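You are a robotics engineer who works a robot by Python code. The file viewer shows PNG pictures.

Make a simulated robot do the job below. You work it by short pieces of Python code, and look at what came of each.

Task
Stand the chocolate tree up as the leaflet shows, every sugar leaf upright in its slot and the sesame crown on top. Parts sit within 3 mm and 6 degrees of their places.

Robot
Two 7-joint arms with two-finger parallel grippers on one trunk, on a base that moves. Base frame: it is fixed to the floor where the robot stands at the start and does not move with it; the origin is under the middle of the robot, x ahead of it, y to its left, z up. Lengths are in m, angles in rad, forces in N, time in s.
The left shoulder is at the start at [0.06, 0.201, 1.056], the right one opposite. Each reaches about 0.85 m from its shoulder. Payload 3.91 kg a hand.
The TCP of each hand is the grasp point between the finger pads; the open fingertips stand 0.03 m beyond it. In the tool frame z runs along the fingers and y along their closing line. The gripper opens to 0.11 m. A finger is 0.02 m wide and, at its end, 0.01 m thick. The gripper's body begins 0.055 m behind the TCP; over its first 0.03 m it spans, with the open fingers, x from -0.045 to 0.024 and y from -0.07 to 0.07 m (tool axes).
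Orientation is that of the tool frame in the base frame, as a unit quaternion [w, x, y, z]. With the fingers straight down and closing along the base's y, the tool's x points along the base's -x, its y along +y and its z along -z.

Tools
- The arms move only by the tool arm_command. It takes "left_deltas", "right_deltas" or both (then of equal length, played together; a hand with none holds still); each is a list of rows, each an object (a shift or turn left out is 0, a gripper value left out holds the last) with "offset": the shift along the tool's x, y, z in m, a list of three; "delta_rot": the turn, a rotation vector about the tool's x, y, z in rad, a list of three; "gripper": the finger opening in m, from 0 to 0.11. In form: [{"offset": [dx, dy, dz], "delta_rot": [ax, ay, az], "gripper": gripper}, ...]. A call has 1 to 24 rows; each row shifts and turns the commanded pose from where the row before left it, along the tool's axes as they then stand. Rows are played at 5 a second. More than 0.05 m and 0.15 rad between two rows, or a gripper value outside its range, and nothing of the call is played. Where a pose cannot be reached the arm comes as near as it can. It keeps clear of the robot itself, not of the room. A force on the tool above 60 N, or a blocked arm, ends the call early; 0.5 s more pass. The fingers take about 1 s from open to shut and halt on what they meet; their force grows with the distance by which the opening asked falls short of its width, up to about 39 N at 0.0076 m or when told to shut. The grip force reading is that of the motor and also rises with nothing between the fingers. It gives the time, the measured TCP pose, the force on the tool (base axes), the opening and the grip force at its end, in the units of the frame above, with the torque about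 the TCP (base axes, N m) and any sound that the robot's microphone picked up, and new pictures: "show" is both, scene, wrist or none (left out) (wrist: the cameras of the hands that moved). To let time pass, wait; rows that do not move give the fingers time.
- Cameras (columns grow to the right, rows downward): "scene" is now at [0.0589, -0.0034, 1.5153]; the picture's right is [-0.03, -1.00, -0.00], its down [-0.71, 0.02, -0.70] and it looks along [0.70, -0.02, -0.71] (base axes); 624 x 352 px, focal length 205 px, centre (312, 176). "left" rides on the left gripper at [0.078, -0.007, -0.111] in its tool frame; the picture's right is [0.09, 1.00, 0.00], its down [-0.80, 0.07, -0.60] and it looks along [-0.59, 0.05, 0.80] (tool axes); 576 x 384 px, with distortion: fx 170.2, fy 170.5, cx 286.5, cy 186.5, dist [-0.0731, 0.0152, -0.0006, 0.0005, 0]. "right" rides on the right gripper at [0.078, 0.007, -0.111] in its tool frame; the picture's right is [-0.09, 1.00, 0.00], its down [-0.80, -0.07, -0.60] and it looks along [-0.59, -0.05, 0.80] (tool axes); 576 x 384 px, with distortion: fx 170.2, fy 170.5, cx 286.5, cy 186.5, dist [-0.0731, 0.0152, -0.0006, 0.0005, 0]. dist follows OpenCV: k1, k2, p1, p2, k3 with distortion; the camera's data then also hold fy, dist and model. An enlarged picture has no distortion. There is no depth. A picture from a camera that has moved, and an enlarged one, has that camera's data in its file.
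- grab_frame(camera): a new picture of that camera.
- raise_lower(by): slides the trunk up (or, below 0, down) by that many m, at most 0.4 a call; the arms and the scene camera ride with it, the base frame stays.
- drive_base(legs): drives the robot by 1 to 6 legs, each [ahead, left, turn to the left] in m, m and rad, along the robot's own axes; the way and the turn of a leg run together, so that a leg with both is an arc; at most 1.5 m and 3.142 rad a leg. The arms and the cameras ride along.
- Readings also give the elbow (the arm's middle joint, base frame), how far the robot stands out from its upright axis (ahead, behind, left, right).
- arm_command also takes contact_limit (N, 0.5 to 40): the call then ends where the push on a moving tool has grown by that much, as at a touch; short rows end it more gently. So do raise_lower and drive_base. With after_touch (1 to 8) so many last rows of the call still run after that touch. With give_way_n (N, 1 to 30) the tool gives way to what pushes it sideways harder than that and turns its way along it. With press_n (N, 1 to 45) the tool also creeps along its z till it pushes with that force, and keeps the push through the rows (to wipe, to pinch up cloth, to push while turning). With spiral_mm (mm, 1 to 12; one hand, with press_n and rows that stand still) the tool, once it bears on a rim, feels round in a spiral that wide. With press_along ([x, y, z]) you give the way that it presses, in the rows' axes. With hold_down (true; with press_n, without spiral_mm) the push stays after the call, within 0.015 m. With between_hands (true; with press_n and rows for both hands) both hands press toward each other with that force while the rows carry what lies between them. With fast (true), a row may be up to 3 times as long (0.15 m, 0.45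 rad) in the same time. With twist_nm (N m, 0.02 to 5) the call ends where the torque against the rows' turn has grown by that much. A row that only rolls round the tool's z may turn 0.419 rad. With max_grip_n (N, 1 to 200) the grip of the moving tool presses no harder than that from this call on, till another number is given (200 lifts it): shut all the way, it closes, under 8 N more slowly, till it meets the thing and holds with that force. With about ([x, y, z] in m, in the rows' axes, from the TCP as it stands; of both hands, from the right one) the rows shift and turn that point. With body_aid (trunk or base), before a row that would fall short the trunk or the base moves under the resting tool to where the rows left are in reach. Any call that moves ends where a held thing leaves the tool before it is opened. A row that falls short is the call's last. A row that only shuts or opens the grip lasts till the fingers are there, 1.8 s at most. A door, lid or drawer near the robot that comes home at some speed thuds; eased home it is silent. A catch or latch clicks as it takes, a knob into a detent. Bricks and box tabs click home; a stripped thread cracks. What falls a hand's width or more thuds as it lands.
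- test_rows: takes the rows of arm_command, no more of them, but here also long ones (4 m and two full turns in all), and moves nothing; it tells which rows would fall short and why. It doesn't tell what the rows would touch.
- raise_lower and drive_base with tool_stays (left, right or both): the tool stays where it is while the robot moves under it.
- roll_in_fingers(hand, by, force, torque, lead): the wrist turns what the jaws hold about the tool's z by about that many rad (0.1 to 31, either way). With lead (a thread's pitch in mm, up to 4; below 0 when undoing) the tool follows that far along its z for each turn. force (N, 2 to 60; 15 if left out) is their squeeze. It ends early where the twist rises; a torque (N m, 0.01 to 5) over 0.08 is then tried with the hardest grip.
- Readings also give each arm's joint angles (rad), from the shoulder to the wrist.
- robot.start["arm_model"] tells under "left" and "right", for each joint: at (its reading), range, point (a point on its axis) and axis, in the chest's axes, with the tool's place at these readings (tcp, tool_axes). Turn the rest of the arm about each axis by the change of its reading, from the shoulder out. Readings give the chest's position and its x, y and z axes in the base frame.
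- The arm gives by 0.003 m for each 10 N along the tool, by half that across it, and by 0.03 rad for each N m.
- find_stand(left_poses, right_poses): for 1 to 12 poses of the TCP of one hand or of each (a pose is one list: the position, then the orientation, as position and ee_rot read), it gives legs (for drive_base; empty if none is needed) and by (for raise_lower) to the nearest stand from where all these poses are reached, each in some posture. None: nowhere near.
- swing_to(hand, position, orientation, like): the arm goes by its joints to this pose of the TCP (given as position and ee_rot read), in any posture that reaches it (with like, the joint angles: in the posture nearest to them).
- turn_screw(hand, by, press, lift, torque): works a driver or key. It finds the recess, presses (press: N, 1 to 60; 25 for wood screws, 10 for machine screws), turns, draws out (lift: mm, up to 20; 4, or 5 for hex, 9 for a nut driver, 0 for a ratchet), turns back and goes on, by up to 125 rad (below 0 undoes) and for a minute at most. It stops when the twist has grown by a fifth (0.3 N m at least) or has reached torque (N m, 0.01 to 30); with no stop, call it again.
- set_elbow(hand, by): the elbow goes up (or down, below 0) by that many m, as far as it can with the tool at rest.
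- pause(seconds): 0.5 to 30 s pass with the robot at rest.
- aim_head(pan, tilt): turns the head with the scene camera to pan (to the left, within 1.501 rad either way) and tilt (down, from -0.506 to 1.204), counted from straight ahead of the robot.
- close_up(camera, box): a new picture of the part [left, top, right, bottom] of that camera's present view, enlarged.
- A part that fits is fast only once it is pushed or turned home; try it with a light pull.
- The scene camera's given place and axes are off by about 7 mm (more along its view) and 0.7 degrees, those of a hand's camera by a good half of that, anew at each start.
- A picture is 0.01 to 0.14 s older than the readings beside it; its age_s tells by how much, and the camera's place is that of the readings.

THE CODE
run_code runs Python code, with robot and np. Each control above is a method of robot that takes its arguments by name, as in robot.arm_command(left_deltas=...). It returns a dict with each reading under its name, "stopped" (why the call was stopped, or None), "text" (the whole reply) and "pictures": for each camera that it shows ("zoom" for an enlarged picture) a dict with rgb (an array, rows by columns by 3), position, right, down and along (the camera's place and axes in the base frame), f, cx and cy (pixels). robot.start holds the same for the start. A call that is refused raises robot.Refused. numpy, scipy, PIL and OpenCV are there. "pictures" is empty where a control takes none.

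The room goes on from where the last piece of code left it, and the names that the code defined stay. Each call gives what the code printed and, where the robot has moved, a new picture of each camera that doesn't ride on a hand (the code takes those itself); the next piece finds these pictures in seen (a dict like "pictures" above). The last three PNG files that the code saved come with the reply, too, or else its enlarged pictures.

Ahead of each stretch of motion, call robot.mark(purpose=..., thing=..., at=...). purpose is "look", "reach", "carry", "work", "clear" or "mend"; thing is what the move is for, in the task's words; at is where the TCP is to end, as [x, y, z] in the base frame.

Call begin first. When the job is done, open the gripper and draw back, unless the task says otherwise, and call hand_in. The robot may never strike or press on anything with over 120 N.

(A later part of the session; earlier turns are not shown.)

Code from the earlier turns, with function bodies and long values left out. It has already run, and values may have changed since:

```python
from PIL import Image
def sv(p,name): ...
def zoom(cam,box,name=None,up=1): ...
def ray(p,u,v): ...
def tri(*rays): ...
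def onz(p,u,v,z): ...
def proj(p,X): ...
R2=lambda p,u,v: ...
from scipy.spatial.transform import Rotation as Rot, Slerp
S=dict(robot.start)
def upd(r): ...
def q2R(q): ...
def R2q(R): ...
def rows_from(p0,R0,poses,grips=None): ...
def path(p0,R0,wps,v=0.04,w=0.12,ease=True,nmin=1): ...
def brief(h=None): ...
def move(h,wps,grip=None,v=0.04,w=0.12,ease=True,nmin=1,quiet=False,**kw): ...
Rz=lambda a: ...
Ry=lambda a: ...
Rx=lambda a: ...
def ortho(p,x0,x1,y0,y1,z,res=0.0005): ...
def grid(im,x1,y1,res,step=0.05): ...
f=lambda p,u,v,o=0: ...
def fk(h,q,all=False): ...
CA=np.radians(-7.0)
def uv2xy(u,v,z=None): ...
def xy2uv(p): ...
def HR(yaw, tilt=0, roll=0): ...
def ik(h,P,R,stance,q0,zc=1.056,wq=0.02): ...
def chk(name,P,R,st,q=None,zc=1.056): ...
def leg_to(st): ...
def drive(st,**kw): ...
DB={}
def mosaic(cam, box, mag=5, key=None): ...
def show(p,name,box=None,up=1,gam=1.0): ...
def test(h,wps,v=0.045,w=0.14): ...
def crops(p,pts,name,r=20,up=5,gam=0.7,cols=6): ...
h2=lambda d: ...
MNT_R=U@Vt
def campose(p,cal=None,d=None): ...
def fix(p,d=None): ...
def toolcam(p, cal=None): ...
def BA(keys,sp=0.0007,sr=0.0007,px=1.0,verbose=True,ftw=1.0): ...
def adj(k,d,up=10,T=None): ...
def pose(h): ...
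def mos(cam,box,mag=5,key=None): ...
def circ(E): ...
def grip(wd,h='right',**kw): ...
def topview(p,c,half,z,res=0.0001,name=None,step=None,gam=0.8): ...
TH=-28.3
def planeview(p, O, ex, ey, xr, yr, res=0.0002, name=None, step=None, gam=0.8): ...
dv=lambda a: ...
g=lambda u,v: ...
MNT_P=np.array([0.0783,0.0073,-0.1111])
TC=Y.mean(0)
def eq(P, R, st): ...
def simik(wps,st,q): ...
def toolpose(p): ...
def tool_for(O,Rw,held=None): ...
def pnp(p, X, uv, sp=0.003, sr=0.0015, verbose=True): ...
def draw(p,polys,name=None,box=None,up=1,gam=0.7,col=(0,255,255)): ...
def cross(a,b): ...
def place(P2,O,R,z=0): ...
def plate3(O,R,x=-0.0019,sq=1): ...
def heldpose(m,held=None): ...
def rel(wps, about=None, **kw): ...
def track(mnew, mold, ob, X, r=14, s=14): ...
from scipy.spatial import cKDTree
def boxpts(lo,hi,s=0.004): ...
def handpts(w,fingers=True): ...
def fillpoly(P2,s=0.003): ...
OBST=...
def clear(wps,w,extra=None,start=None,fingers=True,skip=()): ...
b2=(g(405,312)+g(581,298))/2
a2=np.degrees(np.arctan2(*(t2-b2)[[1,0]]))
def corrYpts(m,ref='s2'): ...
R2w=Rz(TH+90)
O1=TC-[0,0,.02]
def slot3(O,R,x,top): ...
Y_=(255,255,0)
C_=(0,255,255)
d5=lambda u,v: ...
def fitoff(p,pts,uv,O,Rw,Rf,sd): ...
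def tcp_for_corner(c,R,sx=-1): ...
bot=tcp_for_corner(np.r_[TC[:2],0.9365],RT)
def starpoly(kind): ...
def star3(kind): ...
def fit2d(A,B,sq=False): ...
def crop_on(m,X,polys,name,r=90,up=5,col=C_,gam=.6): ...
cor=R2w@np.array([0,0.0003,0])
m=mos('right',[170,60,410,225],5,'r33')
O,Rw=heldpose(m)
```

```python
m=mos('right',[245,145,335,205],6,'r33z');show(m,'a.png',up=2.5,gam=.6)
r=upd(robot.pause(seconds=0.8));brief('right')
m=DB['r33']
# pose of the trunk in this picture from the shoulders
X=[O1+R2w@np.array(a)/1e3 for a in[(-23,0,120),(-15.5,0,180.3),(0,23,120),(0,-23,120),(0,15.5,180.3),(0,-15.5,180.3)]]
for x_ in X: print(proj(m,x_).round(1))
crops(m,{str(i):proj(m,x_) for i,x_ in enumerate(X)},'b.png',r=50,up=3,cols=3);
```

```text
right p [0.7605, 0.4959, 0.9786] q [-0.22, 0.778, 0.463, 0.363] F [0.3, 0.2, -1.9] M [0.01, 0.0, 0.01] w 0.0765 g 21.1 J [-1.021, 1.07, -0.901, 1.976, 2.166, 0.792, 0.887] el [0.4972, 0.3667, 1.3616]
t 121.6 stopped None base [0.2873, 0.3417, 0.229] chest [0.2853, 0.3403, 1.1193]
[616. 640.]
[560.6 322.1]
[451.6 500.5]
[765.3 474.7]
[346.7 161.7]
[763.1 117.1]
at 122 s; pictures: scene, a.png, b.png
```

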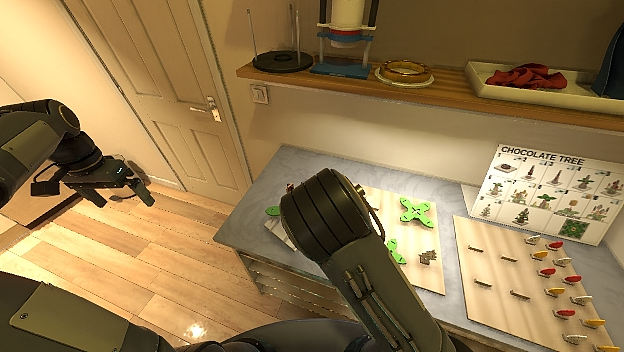

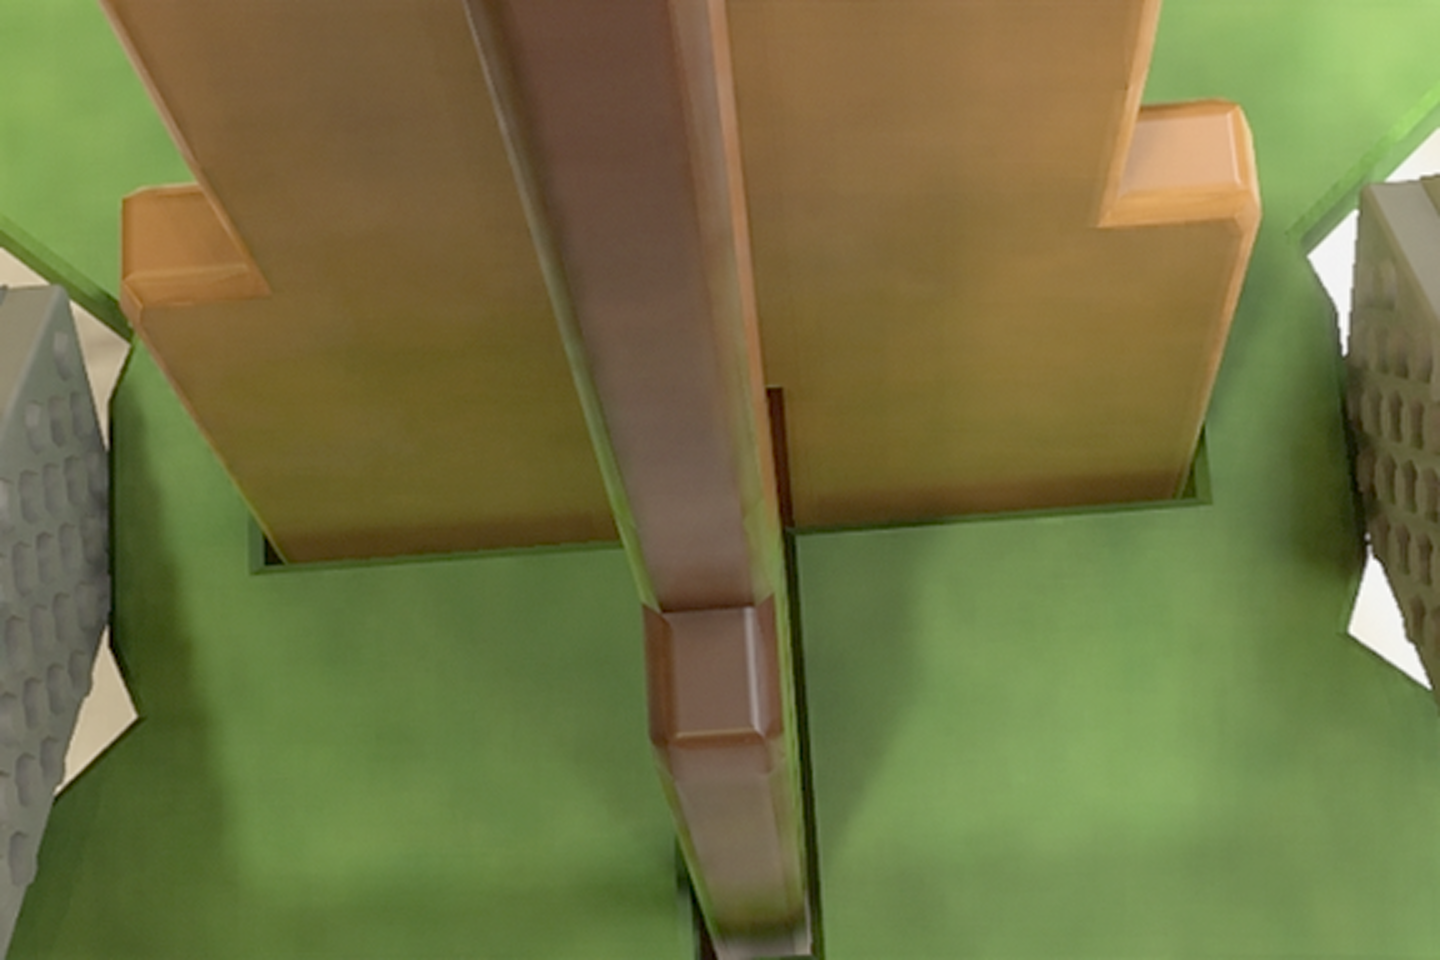

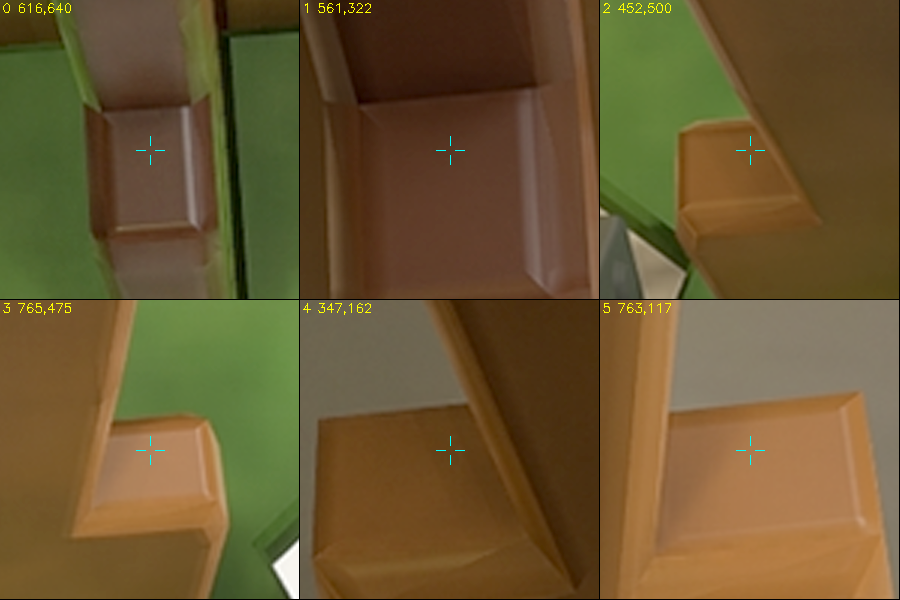

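```python
m=DB['r33']
ims=[draw(m,[],None,box=b,up=4,gam=.6) for b in([290,135,410,235],[705,85,825,185],[505,295,625,395],[400,460,520,560],[705,435,825,535],[555,600,675,700])]
Image.fromarray(np.vstack([np.hstack(ims[:3]),np.hstack(ims[3:])])).save('a.png')
planeview(DB['r18'],b2,dv(a2-90),dv(a2),(-.035,.035),(.05,.14),0.00007,step=0.01,name='b.png',gam=.7);
```

```text
at 122 s; pictures: a.png, b.png
```

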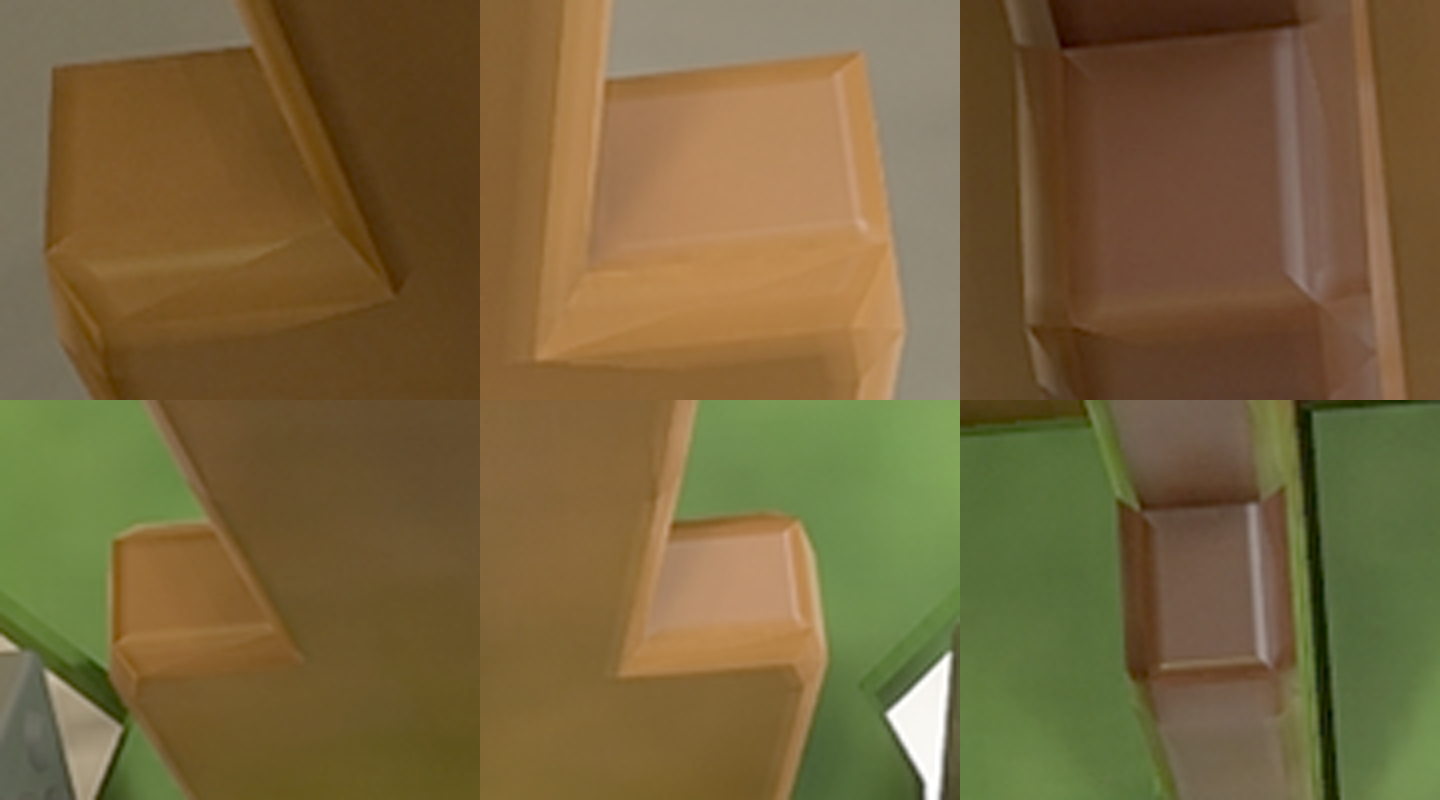

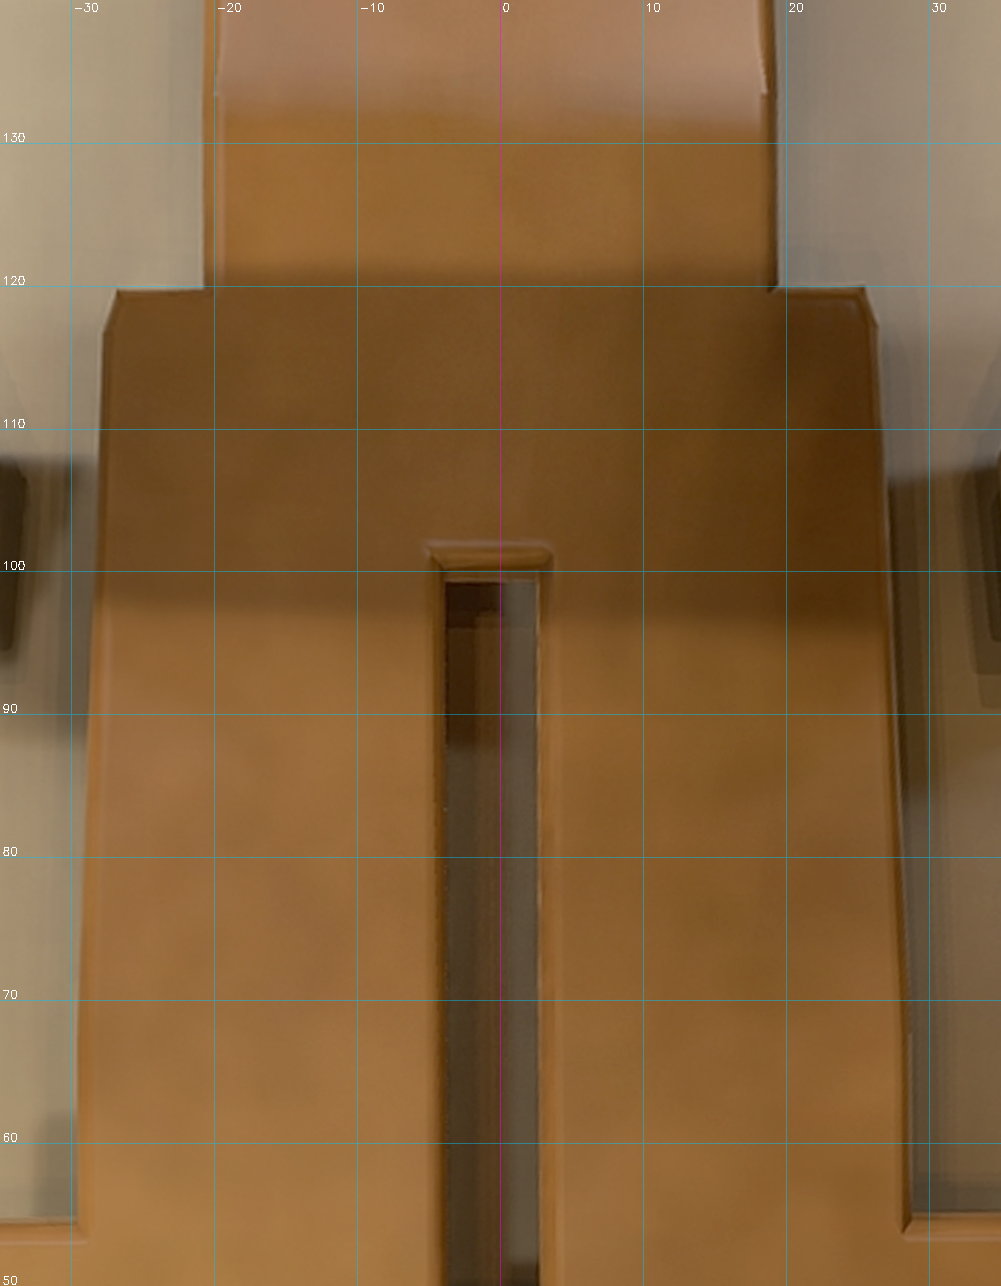

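```python
L=[((2,18,180.3),(303.1,151.4)),((-2,18,180.3),(301.6,198.4)),((2,-18,180.3),(799.9,97.6)),((-2,-18,180.3),(806.9,144.9)),((-13,2,180.3),(530.1,306.6)),((-13,-2,180.3),(590.4,300.9)),((-18,2,180.3),(532.1,376.4)),((-18,-2,180.3),(593.6,369.6)),
((-2,26,120),(428.9,520.9)),((-2,-26,120),(787.6,491.6)),((2,-26,120),(783.4,464.6)),((-20,2,120),(600.4,627.1)),((-20,-2,120),(630.1,625.4))]
pnp(m,[O1+R2w@np.array(a)/1e3 for a,b in L],[b for a,b in L],sp=0.004,sr=0.01)
O,Rw=heldpose(m);print('star rel',(R2w.T@(O-TC)*1e3).round(2),np.degrees(Rot.from_matrix(R2w.T@Rw).as_rotvec()).round(2))
```

```text
pnp mm [ 0.84  2.67 -0.82] deg [-0.73  0.13 -0.44] res [ 1.4  0.6  1.6 -0.5  0.2 -0.5  0.2 -1.4 -0.4  2.6 -2.   2.5  0.7 -1.4
 -0.8 -0.3 -2.   0.4  0.5 -1.5  1.4 -0.4 -1.   1.1 -1.8  0.6]
star rel [-0.74 -0.44 49.2 ] [-0.01  0.61 -0.26]
at 122 s; pictures: none, as the robot has not moved
```

```python
cor=R2w@np.array([0.0006,0.0001,0])
r=rel([cor+[0,0,0.0003],cor+[0,0,-0.018]],v=0.0015,contact_limit=8)
m=mos('right',[170,60,410,225],5,'r34');
O,Rw=heldpose(m);print('star rel',(R2w.T@(O-TC)*1e3).round(2),np.degrees(Rot.from_matrix(R2w.T@Rw).as_rotvec()).round(2))
draw(m,[plate3(O1,R2w,-0.002),place(cross(.0303,.0042)*[1,.966],O,Rw,.01)],'a.png',col=[C_,Y_],gam=.8);print(r['text'][-700:])
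```

```text
right p [0.7598, 0.4967, 0.9767] q [-0.219, 0.778, 0.464, 0.364] F [-0.2, 0.0, -1.3] M [-0.07, -0.03, 0.0] w 0.0765 g 21.9 J [-1.019, 1.077, -0.895, 1.972, 2.182, 0.792, 0.876] el [0.4988, 0.3668, 1.3575]
t 123.6 stopped stopped in row 7 (right hand): the force on the tool changed by as much as was asked; the commanded pose now lies on the row's line, as far along as the tool got base [0.2873, 0.3417, 0.229] chest [0.2852, 0.3402, 1.1192]
 err mm [ 0.9  0.  13.8] deg [ 0.14 -0.08 -0.09]
star rel [-0.57 -0.73 47.41] [-0.12 -0.01  0.04]
-0.07, -0.03, 0.0]
right_grip_width: 0.0765
right_grasp_force: 21.9
right_joint angles: [-1.019, 1.077, -0.895, 1.972, 2.182, 0.792, 0.876]
right_elbow: [0.4988, 0.3668, 1.3575]
right joints allow a turn about the tool's z of: [3.316, -2.618]
trunk travel left (down, up): [-0.564, 0.026]
robot x, y, heading: [0.2873, 0.3417, 0.229]
stands out: [0.557, 0.287, 0.533, 0.296]
chest position: [0.2852, 0.3402, 1.1192]
chest axes: [[0.9739, 0.2268, -0.0017], [-0.2268, 0.9739, -0.0012], [0.0014, 0.0016, 1.0]]
head pan, tilt: [-0.024, 0.789]
stopped in row 7 (right hand): the force on the tool changed by as much as was asked; the commanded pose now lies on the row's line, as far along as the tool got
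at 124 s; pictures: scene, a.png
```

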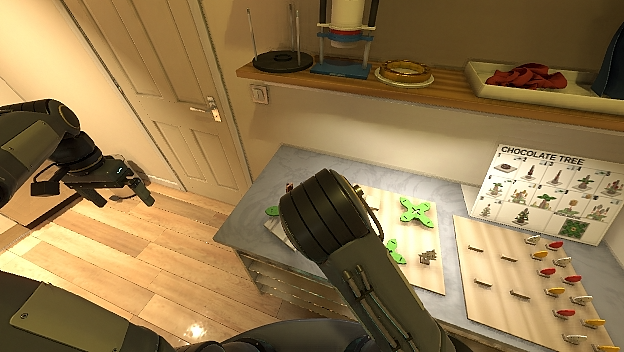

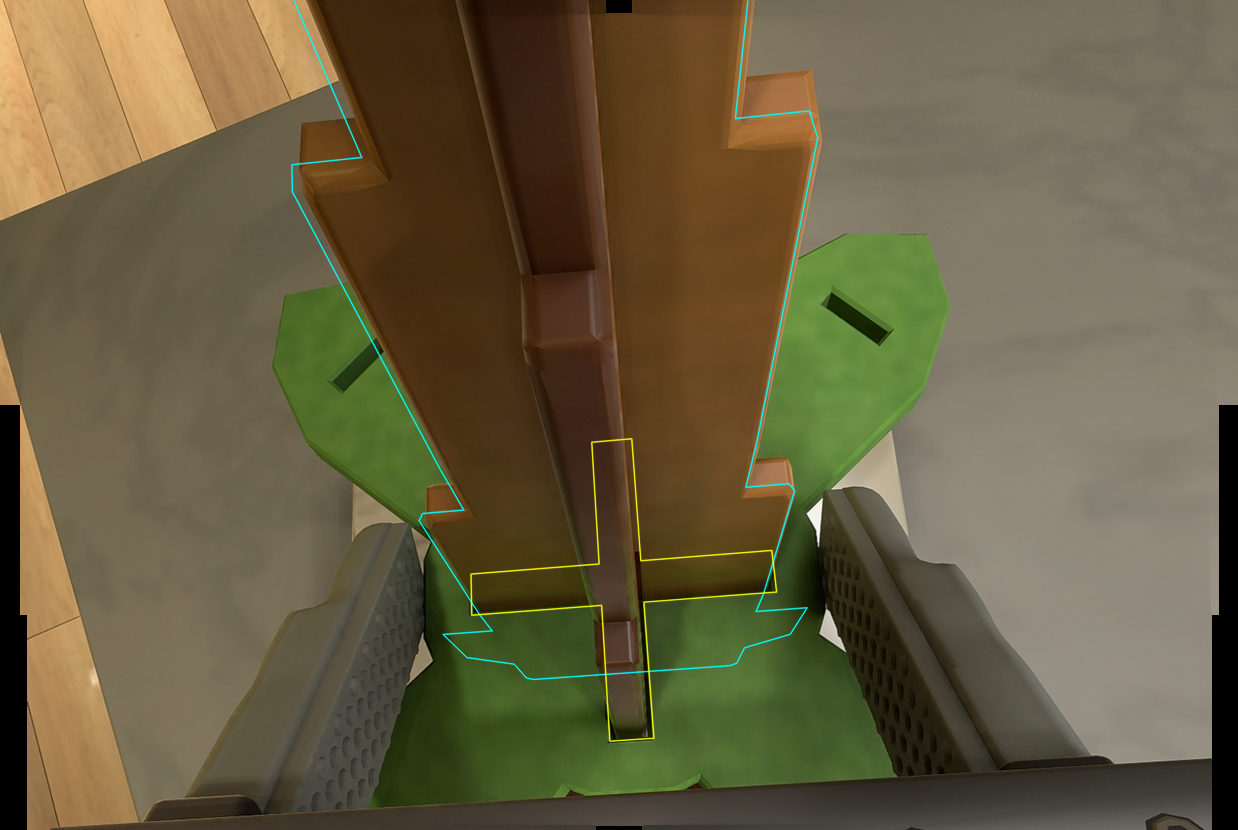

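```python
def press(F,n=10,**kw):
    p,R=pose('right');a=R.T@np.array([0,0,-1.])
    r=upd(robot.arm_command(right_deltas=[{}]*n,press_n=F,press_along=[float(x) for x in a],**kw));brief('right');print('moved mm',((pose('right')[0]-p)*1e3).round(1))
    print([l for l in r['text'].split('\n') if not l.startswith(('left','right_','chest','head','robot x','stands','trunk','time','right joints'))]);return r
robot.mark(purpose='work',thing='large green star',at=[float(x) for x in bot])
r=press(12,10)
m=mos('right',[170,60,410,225],5,'r35');
O,Rw=heldpose(m);print('star rel',(R2w.T@(O-TC)*1e3).round(2),np.degrees(Rot.from_matrix(R2w.T@Rw).as_rotvec()).round(2))
draw(m,[plate3(O1,R2w,-0.002),place(cross(.0303,.0042)*[1,.966],O,Rw,.01)],'a.png',col=[C_,Y_],gam=.8);
```

```text
right p [0.7608, 0.4964, 0.9739] q [-0.223, 0.776, 0.462, 0.367] F [1.3, -1.7, 9.9] M [0.11, -0.1, -0.01] w 0.0765 g 21.8 J [-1.011, 1.087, -0.888, 1.976, 2.206, 0.808, 0.855] el [0.5008, 0.3704, 1.3569]
t 125.8 stopped None base [0.2873, 0.3417, 0.229] chest [0.2851, 0.3382, 1.1192]
moved mm [-0.7 -0.6 -2.2]
[]
star rel [-1.1  -0.32 45.4 ] [ 0.09 -0.74 -0.02]
at 126 s; pictures: scene, a.png
```

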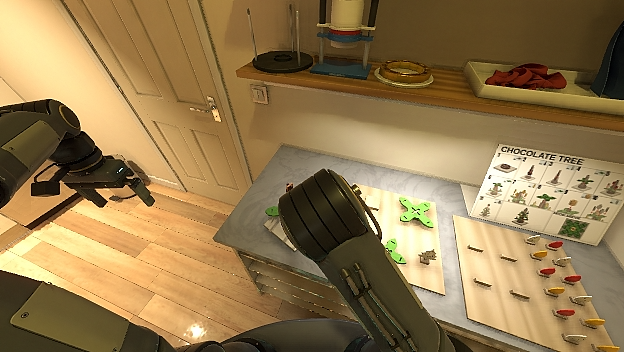

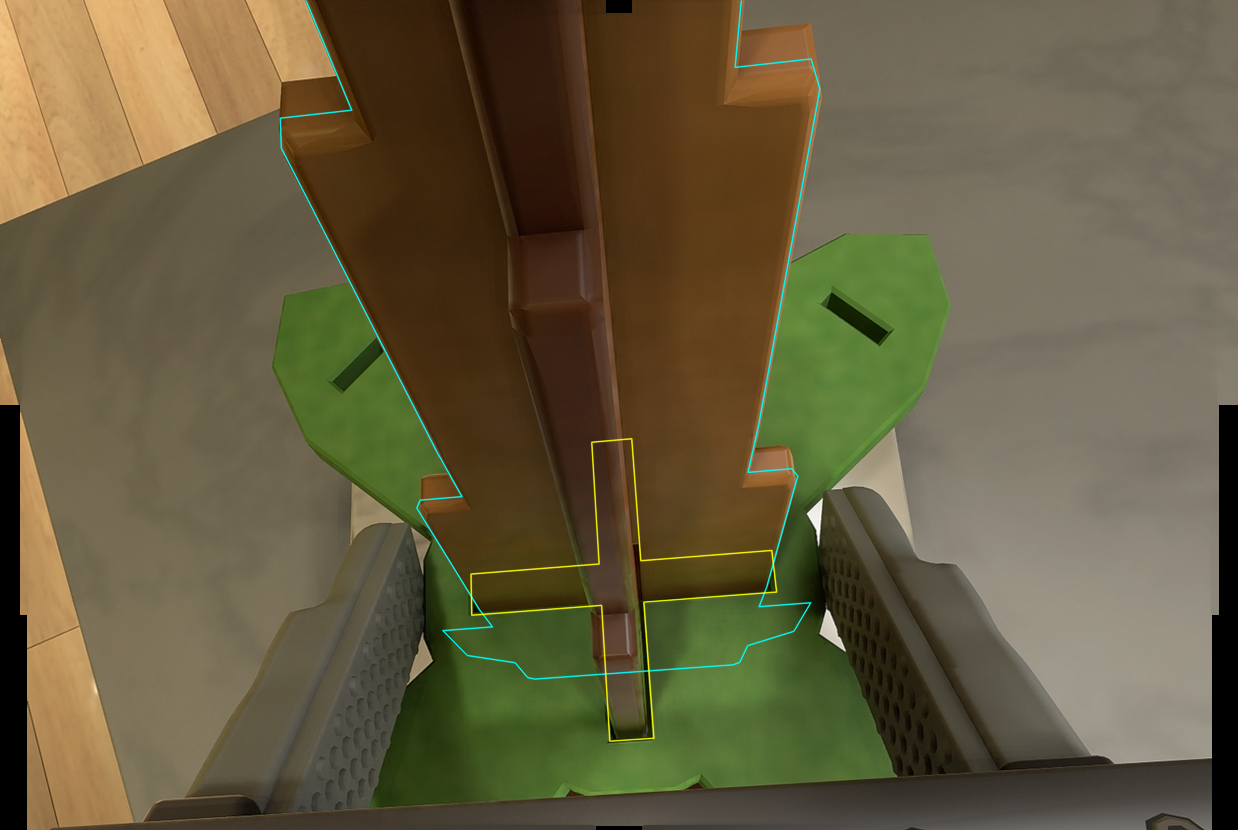

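```python
r=rel([[0,0,0.002]],quiet=True)
r=grip(0.083);print([l for l in r['text'].split('\n') if not l.startswith(('left','right_','chest','head','robot x','stands','trunk','time','right joints'))])
m=mos('right',[170,60,410,225],5,'r36');
O,Rw=heldpose(m);print('star rel',(R2w.T@(O-TC)*1e3).round(2))
draw(m,[plate3(O1,R2w,-0.002),place(cross(.0303,.0042),O,Rw,.01),place(cross(.0303,.0042),np.r_[TC[:2],.935],R2w,.01)],'a.png',col=[C_,Y_,(255,0,255)],gam=.8);
```

```text
right p [0.7607, 0.4967, 0.9743] q [-0.219, 0.779, 0.462, 0.363] F [-1.4, -0.4, -0.4] M [0.0, 0.01, -0.03] w 0.0827 g 0.0 J [-1.012, 1.079, -0.887, 1.974, 2.19, 0.791, 0.867] el [0.4971, 0.37, 1.3573]
t 127.6 stopped None base [0.2873, 0.3417, 0.229] chest [0.2856, 0.3386, 1.1192]
[]
star rel [-0.81  0.72 46.13]
at 128 s; pictures: scene, a.png
```

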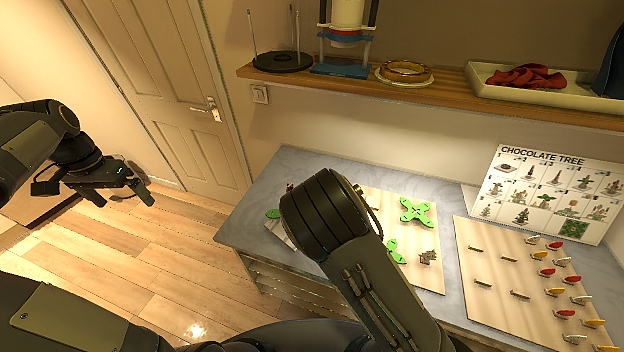

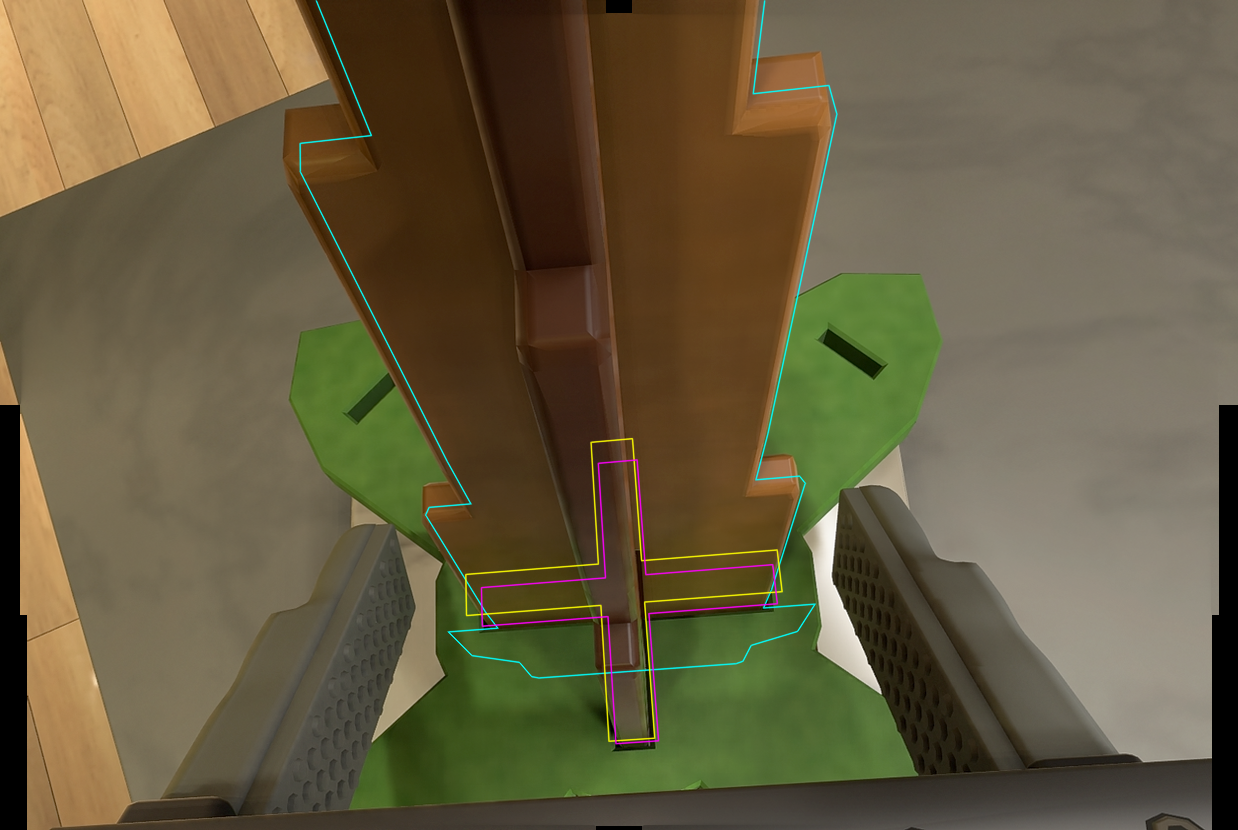

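```python
OBST['starL']=star3('L')@R2w.T+np.r_[TC[:2],.935]
t=toolcam(DB['r7'])
for u,v in[(303,1003),(1440,937)]:
    o,d_=ray(t,u,v);print('rail',(o+d_*(-0.055-o[2])/d_[2]).round(4))
fr=robot.grab_frame(camera='right')['pictures']['right'];t=dict(fr);t.update({k:toolcam(DB['r7'])[k] for k in('position','right','down','along')})
sv(fr,'c.png')
for u,v in[(102,365),(513,350),(150,268),(440,254)]:
    o,d_=ray(t,u,v);print('housing',[(o+d_*(x_-o[0])/d_[0]).round(4) for x_ in(0.02,0.024)])
show(DB['r16'],'a.png',box=[230,170,760,760],up=2,gam=.7)
show(DB['s5_leaves'],'b.png',box=[190,190,460,500],up=3.5,gam=.7)
```

```text
rail [ 0.0217 -0.0567 -0.055 ]
rail [ 0.0214  0.0567 -0.055 ]
housing [array([ 0.02  , -0.0508, -0.1028]), array([ 0.024 , -0.047 , -0.1032])]
housing [array([ 0.02  ,  0.0532, -0.101 ]), array([ 0.024 ,  0.0498, -0.1015])]
housing [array([ 0.02  , -0.0555, -0.076 ]), array([ 0.024 , -0.0514, -0.0783])]
housing [array([ 0.02  ,  0.0545, -0.0759]), array([ 0.024 ,  0.051 , -0.0781])]
at 128 s; pictures: c.png, a.png, b.png
```

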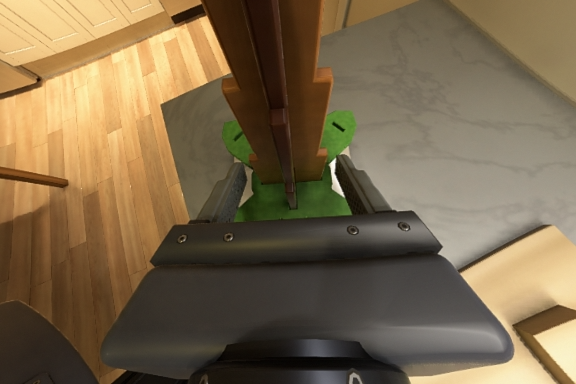

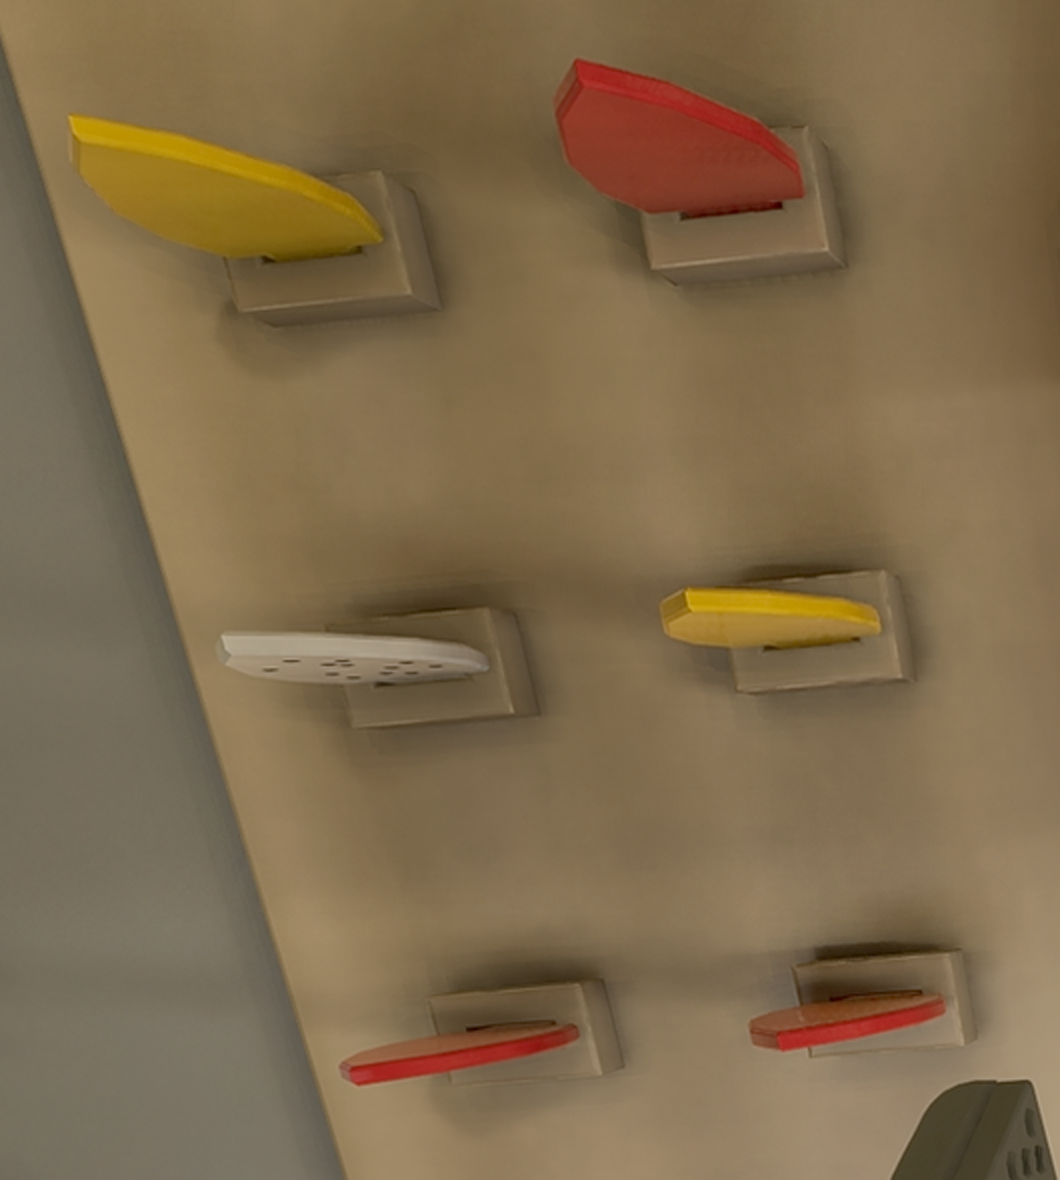

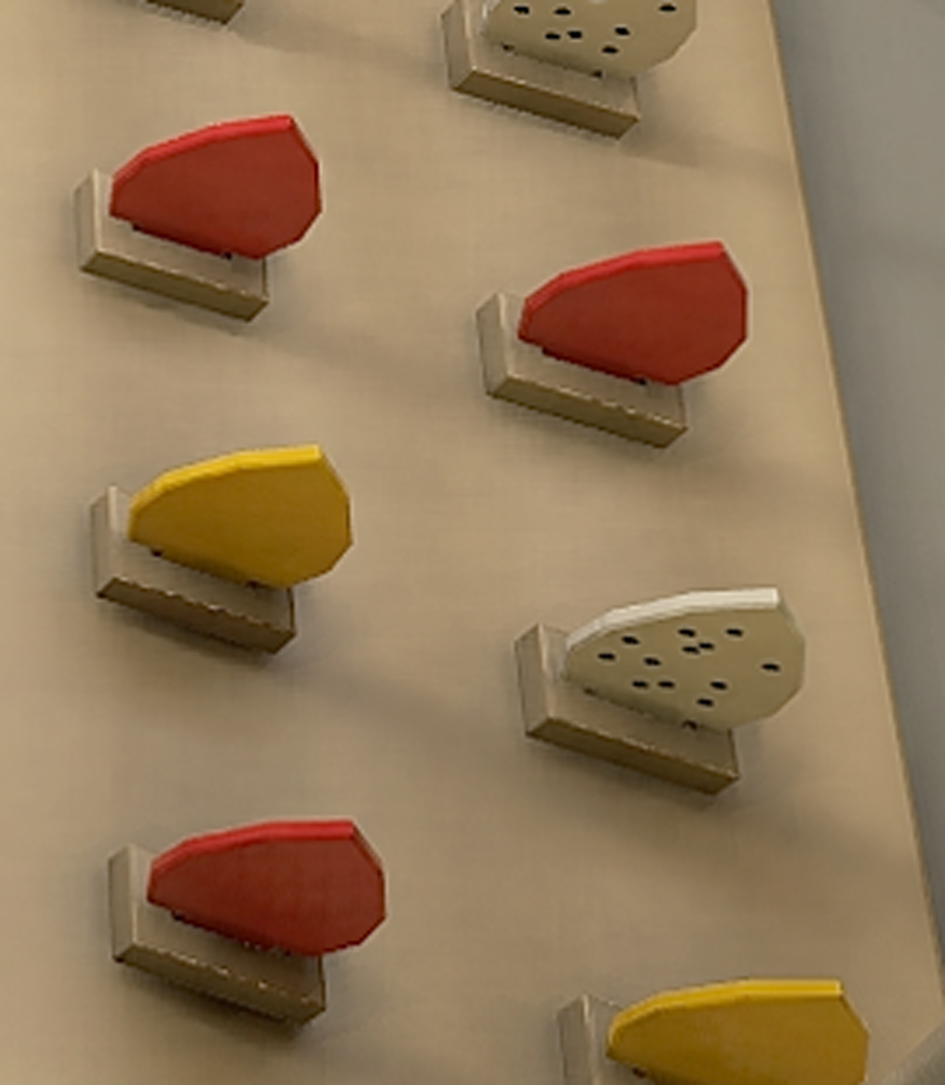

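```python
r16=DB['r16'];s5l=DB['s5_leaves']
A_=lambda u,v:ray(r16,230+(u+.5)/2-.5,170+(v+.5)/2-.5);B_=lambda u,v:ray(s5l,190+(u+.5)/3.5-.5,190+(v+.5)/3.5-.5)
for n,a,b in[('L2 tip',(580,72),(352,826)),('L2 nl',(808,126),(132,947)),('L2 fl',(828,250),(133,845)),('L3 tip',(688,598),(318,451)),('L3 nl',(885,571),(112,581)),('L4 tip',(780,1040),(290,121)),('L4 nl',(961,950),(97,253)),('R3 tip',(228,643),(778,596)),('R3 nl',(492,607),(545,722)),('R4 tip',(357,1076),(722,248)),('R4 nl',(582,981),(507,381)),('R2 tip',(72,127),(840,988))]:
    print(n,tri(A_(*a),B_(*b)))
# holder tops seen from the head
tips={'L6':(388,94),'R6':(554,138),'L5':(398,209),'R5':(573,258),'L4':(408,337),'R4':(594,391),'L3':(420,479),'R3':(617,540),'L2':(436,639),'R2':(645,708),'L1':(453,819)}
LT={k:onz(s5l,u/1.5,v/1.5,0.9215) for k,(u,v) in tips.items()}
for k,x_ in LT.items(): print(k,x_.round(4),(Rz(8.2)@x_).round(4))
```

```text
L2 tip (array([ 0.6239, -0.3275,  0.9185]), [0.0001, 0.0001])
L2 nl (array([ 0.6175, -0.3129,  0.8751]), [0.0002, 0.0002])
L2 fl (array([ 0.6333, -0.3155,  0.8757]), [0.0002, 0.0002])
L3 tip (array([ 0.6832, -0.336 ,  0.9189]), [0.0, 0.0])
L3 nl (array([ 0.6772, -0.3217,  0.8745]), [0.0001, 0.0001])
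L4 tip (array([ 0.7425, -0.3451,  0.9182]), [0.0002, 0.0002])
L4 nl (array([ 0.7366, -0.3293,  0.8753]), [0.0011, 0.0011])
R3 tip (array([ 0.6737, -0.401 ,  0.918 ]), [0.0001, 0.0001])
R3 nl (array([ 0.6675, -0.3862,  0.8743]), [0.0002, 0.0002])
R4 tip (array([ 0.7334, -0.41  ,  0.9174]), [0.0002, 0.0002])
R4 nl (array([ 0.7271, -0.3954,  0.8741]), [0.0001, 0.0001])
R2 tip (array([ 0.6143, -0.3922,  0.9185]), [0.0002, 0.0002])
L6 [ 0.8584 -0.361   0.9215] [ 0.9012 -0.2349  0.9215]
R6 [ 0.8491 -0.4253  0.9215] [ 0.901  -0.2998  0.9215]
L5 [ 0.7994 -0.3522  0.9215] [ 0.8414 -0.2346  0.9215]
R5 [ 0.7899 -0.4164  0.9215] [ 0.8412 -0.2995  0.9215]
L4 [ 0.7401 -0.343   0.9215] [ 0.7814 -0.234   0.9215]
R4 [ 0.7309 -0.4076  0.9215] [ 0.7816 -0.2992  0.9215]
L3 [ 0.6812 -0.3342  0.9215] [ 0.7219 -0.2336  0.9215]
R3 [ 0.6718 -0.3986  0.9215] [ 0.7218 -0.2987  0.9215]
L2 [ 0.6224 -0.3262  0.9215] [ 0.6626 -0.2341  0.9215]
R2 [ 0.6129 -0.3903  0.9215] [ 0.6623 -0.2989  0.9215]
L1 [ 0.5639 -0.3179  0.9215] [ 0.6034 -0.2343  0.9215]
at 128 s; pictures: none, as the robot has not moved
```

```python
LA=-8.4
base=np.array([0.6239,-0.3275,0])
LEAF={c+str(i+1):base+(i-1)*0.060*dv(LA)+(0 if c=='L' else -0.0652)*dv(LA+90)+[0,0,0.9185] for c in'LR' for i in range(6)}
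for k in('L3','L4','R3','R4','R2'): print(k,LEAF[k].round(4))
ez=np.array([0,0,1.])
ims=[planeview(p,np.r_[LEAF[k][:2],0.875]+s_*0.0016*dv(LA),dv(LA-90),ez,(-.025,.025),(-.012,.05),0.0001,step=0.005,gam=.7) for p,k,s_ in[(s5l,'L6',-1),(DB['s3'],'L5',-1),(DB['r8'],'L1',1)]]
Image.fromarray(np.hstack(ims)).save('a.png')
def handpts(w,fingers=True):
    hy=max(.057,w/2+.016)
    P=[boxpts((-.022,-.057,-.068),(.022,.057,-.055),.003),boxpts((-.012,-hy,-.07),(.012,hy,-.052),.003),boxpts((-.022,-.056,-.108),(.022,.056,-.068),.004),boxpts((-.046,-.022,-.10),(-.02,.022,-.055),.004)]
    t=np.linspace(0,2*np.pi,40);P+=[np.c_[.04*np.cos(t),.04*np.sin(t),np.full(40,z)] for z in np.arange(-.14,-.108,.006)]+[np.c_[.046*np.cos(t),.046*np.sin(t),np.full(40,z)] for z in np.arange(-.26,-.14,.008)]
    P+=[boxpts((-.018,-.018,-.03),(.018,.018,.003))@MNT_R.T+MNT_P,boxpts((.04,-.012,-.15),(.09,.016,-.125),.006)]
    if fingers:
        for s_ in(1,-1): P+=[boxpts((-.01,w/2,.008),(.01,w/2+.011,.03),.003)*[1,s_,1],boxpts((-.011,w/2,-.055),(.011,w/2+.017,.008),.004)*[1,s_,1]]
    return np.vstack(P)
a=TH+45+180;sl=np.r_[(TC+0.0763*dv(a))[:2],0.945]
for tilt in(0,15,20,25,30,35,40):
    R=HR(a+90,tilt);P=sl+[0,0,0.024]-0.022*R[:,2]
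    print(tilt,end=' ');clear([(P,R)],0.016,start=(P+[0,0,.12],R),skip=('slab','disc','cap'))
```

```text
L3 [ 0.6833 -0.3363  0.9185]
L4 [ 0.7426 -0.345   0.9185]
R3 [ 0.6737 -0.4008  0.9185]
R4 [ 0.7331 -0.4095  0.9185]
R2 [ 0.6144 -0.392   0.9185]
0 {'plate1': (0.0035, 10, [-0.012, 0.057, -0.052]), 'plate2': (0.0035, 10, [0.012, 0.057, -0.052]), 'table': (0.095, 10), 'starL': (0.016, 10, [-0.007, -0.019, 0.03])}
15 {'plate1': (0.0098, 10, [-0.022, 0.057, -0.055]), 'plate2': (0.0036, 11, [-0.009, 0.057, -0.055]), 'table': (0.0927, 11), 'starL': (0.0137, 11, [0.01, 0.011, 0.03])}
20 {'plate1': (0.0147, 10, [-0.022, 0.057, -0.055]), 'plate2': (0.0037, 10, [-0.016, 0.057, -0.058]), 'table': (0.0921, 10), 'starL': (0.0131, 10, [0.01, -0.019, 0.03])}
25 {'plate1': (0.0196, 10, [-0.022, 0.057, -0.055]), 'plate2': (0.0039, 10, [-0.022, 0.057, -0.055]), 'table': (0.0915, 10), 'starL': (0.0125, 10, [0.01, 0.008, 0.03])}
30 {'plate1': (0.0244, 7, [-0.022, 0.057, -0.055]), 'plate2': (0.0087, 11, [-0.022, 0.057, -0.055]), 'table': (0.0911, 11), 'starL': (0.0121, 11, [0.01, 0.008, 0.03])}
35 {'plate1': (0.0291, 7, [-0.022, 0.057, -0.055]), 'plate2': (0.0131, 10, [-0.022, 0.057, -0.055]), 'table': (0.0907, 10), 'starL': (0.0118, 10, [0.01, 0.011, 0.03])}
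40 {'plate1': (0.0338, 10, [-0.022, 0.057, -0.055]), 'plate2': (0.0186, 10, [-0.022, 0.057, -0.055]), 'table': (0.0904, 10), 'starL': (0.0115, 10, [0.01, 0.011, 0.03])}
at 128 s; pictures: a.png
```

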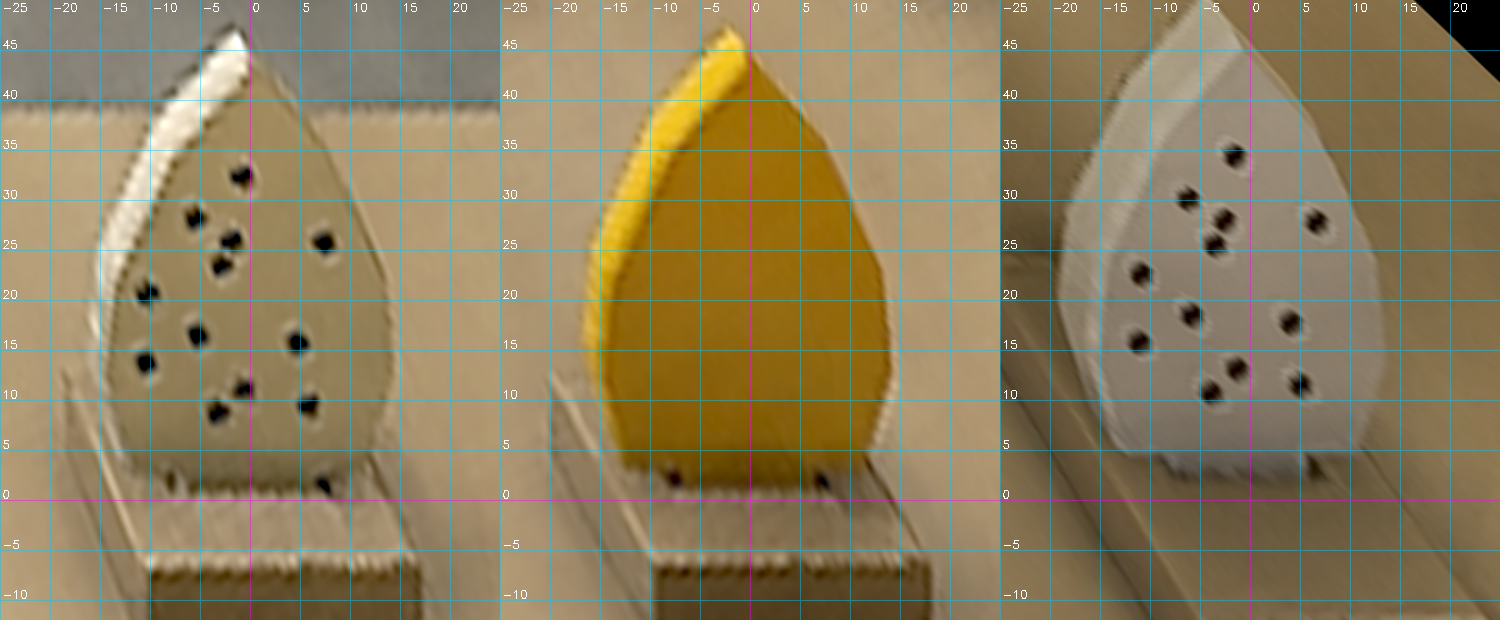

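```python
ZS=0.8775
lh=np.array([(0,-11),(6,-11),(7,-9.5),(7,0),(11.7,0),(14.2,10.5),(13,20.5),(7.5,33),(0,42)])/1e3
LEAFO=np.r_[lh,lh[::-1]*[-1,1]]
LF2=fillpoly(LEAFO,0.003);LF3=np.c_[LF2[:,0],np.zeros(len(LF2)),LF2[:,1]]   # leaf frame: x along the slot, y normal, z up, origin at the shoulder
for k,x_ in LEAF.items(): OBST['lf'+k]=LF3@Rz(LA-90).T+np.r_[x_[:2],ZS]
def pickpose(k,tilt,h=0.024):
    R=HR(LA-90,tilt);return np.r_[LEAF[k][:2],ZS+h]-0.022*R[:,2],R
def clear(wps,w,extra=None,start=None,fingers=True,skip=(),thr=0.03):
    p0,R0=start or pose('right');H=handpts(w,fingers)
    if extra is not None: H=np.vstack([H,extra])
    ks=[k for k in OBST if k not in skip];A=np.vstack([OBST[k] for k in ks]);lab=np.concatenate([[i]*len(OBST[k]) for i,k in enumerate(ks)]);tr=cKDTree(A);out={}
    pp=[(p0,R0)]+path(p0,R0,wps,0.012,0.06,False)
    for i,(p,R) in enumerate(pp):
        Wp=H@R.T+p;d_,j=tr.query(Wp,distance_upper_bound=thr)
        for n in np.argsort(d_)[:400:20]:
            if np.isfinite(d_[n]):
                k=ks[lab[j[n]]]
                if d_[n]<out.get(k,(1,))[0]: out[k]=(round(float(d_[n]),4),i,H[n].round(3).tolist())
        if Wp[:,2].min()-0.866<out.get('table',(1,))[0]: out['table']=(round(float(Wp[:,2].min()-0.866),4),i)
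        hi=Wp[Wp[:,2]>1.24]
        if len(hi):
            u_=0.89-(hi[:,0]*np.cos(CA)+hi[:,1]*np.sin(CA));s_=np.hypot(np.maximum(u_,0),np.maximum(1.295-hi[:,2],0)).min()
            if s_<out.get('shelf',(0.06,))[0]: out['shelf']=(round(float(s_),3),i)
    print(len(pp),out);return out
def sweep(P,R,st0,st1,w,extra=None,skip=()):
    # clearance of the resting hand during a drive from st0 (where it has pose P,R) to st1
    B=Rz(np.degrees(st1[2]-st0[2]));P1=B@(P-[st0[0],st0[1],0])+[st1[0],st1[1],0]
    return clear([(P1,B@R)],w,extra,start=(P,R),skip=skip)
stP=np.r_[uv2xy(0.24,0.12),np.radians(13)]
G,Rg=pickpose('L2',35)
Pq,Rq=eq(G+[0,0,0.10],Rg,stP);p,R=pose('right');print(xy2uv(Pq),Pq)
W=[(p-0.06*R[:,2],R),(p-0.06*R[:,2]+0.09*dv(-105)+[0,0,0.02],HR(66,35,180)),(Pq,Rq)]
clear(W,0.083);test('right',W);sweep(Pq,Rq,S['robot x, y, heading'],stP,0.022)
q=simik([(p,R)]+W,S['robot x, y, heading'],np.array(S['right_joint angles']))
clear([(G,Rg)],0.022,start=(G+[0,0,.1],Rg))
```

```text
[0.6637359  0.01864111] [ 0.6610603  -0.06238689  1.01952134]
50 {'starL': (0.0044, 0, [-0.01, 0.042, 0.03]), 'plate2': (0.0122, 0, [0.004, 0.042, 0.024]), 'table': (0.0814, 0)}
every row is in reach
23 {'table': (0.1232, 0)}
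   [-1.2   0.73 -1.07  2.09  1.78  0.68  1.12] e 0.000 m 0.56 [0.41 0.34] 1.37
   [-1.36  0.66 -1.43  2.09  1.14  0.87  1.49] e 0.000 m 0.57 [0.37 0.31] 1.38
   [-0.82  0.83 -1.83  2.07  0.09  0.69  1.09] e 0.000 m 0.59 [0.5  0.35] 1.33
10 {'table': (0.0232, 9), 'lfL2': (0.011, 7, [0.01, -0.011, 0.027])}
at 128 s; pictures: scene
```

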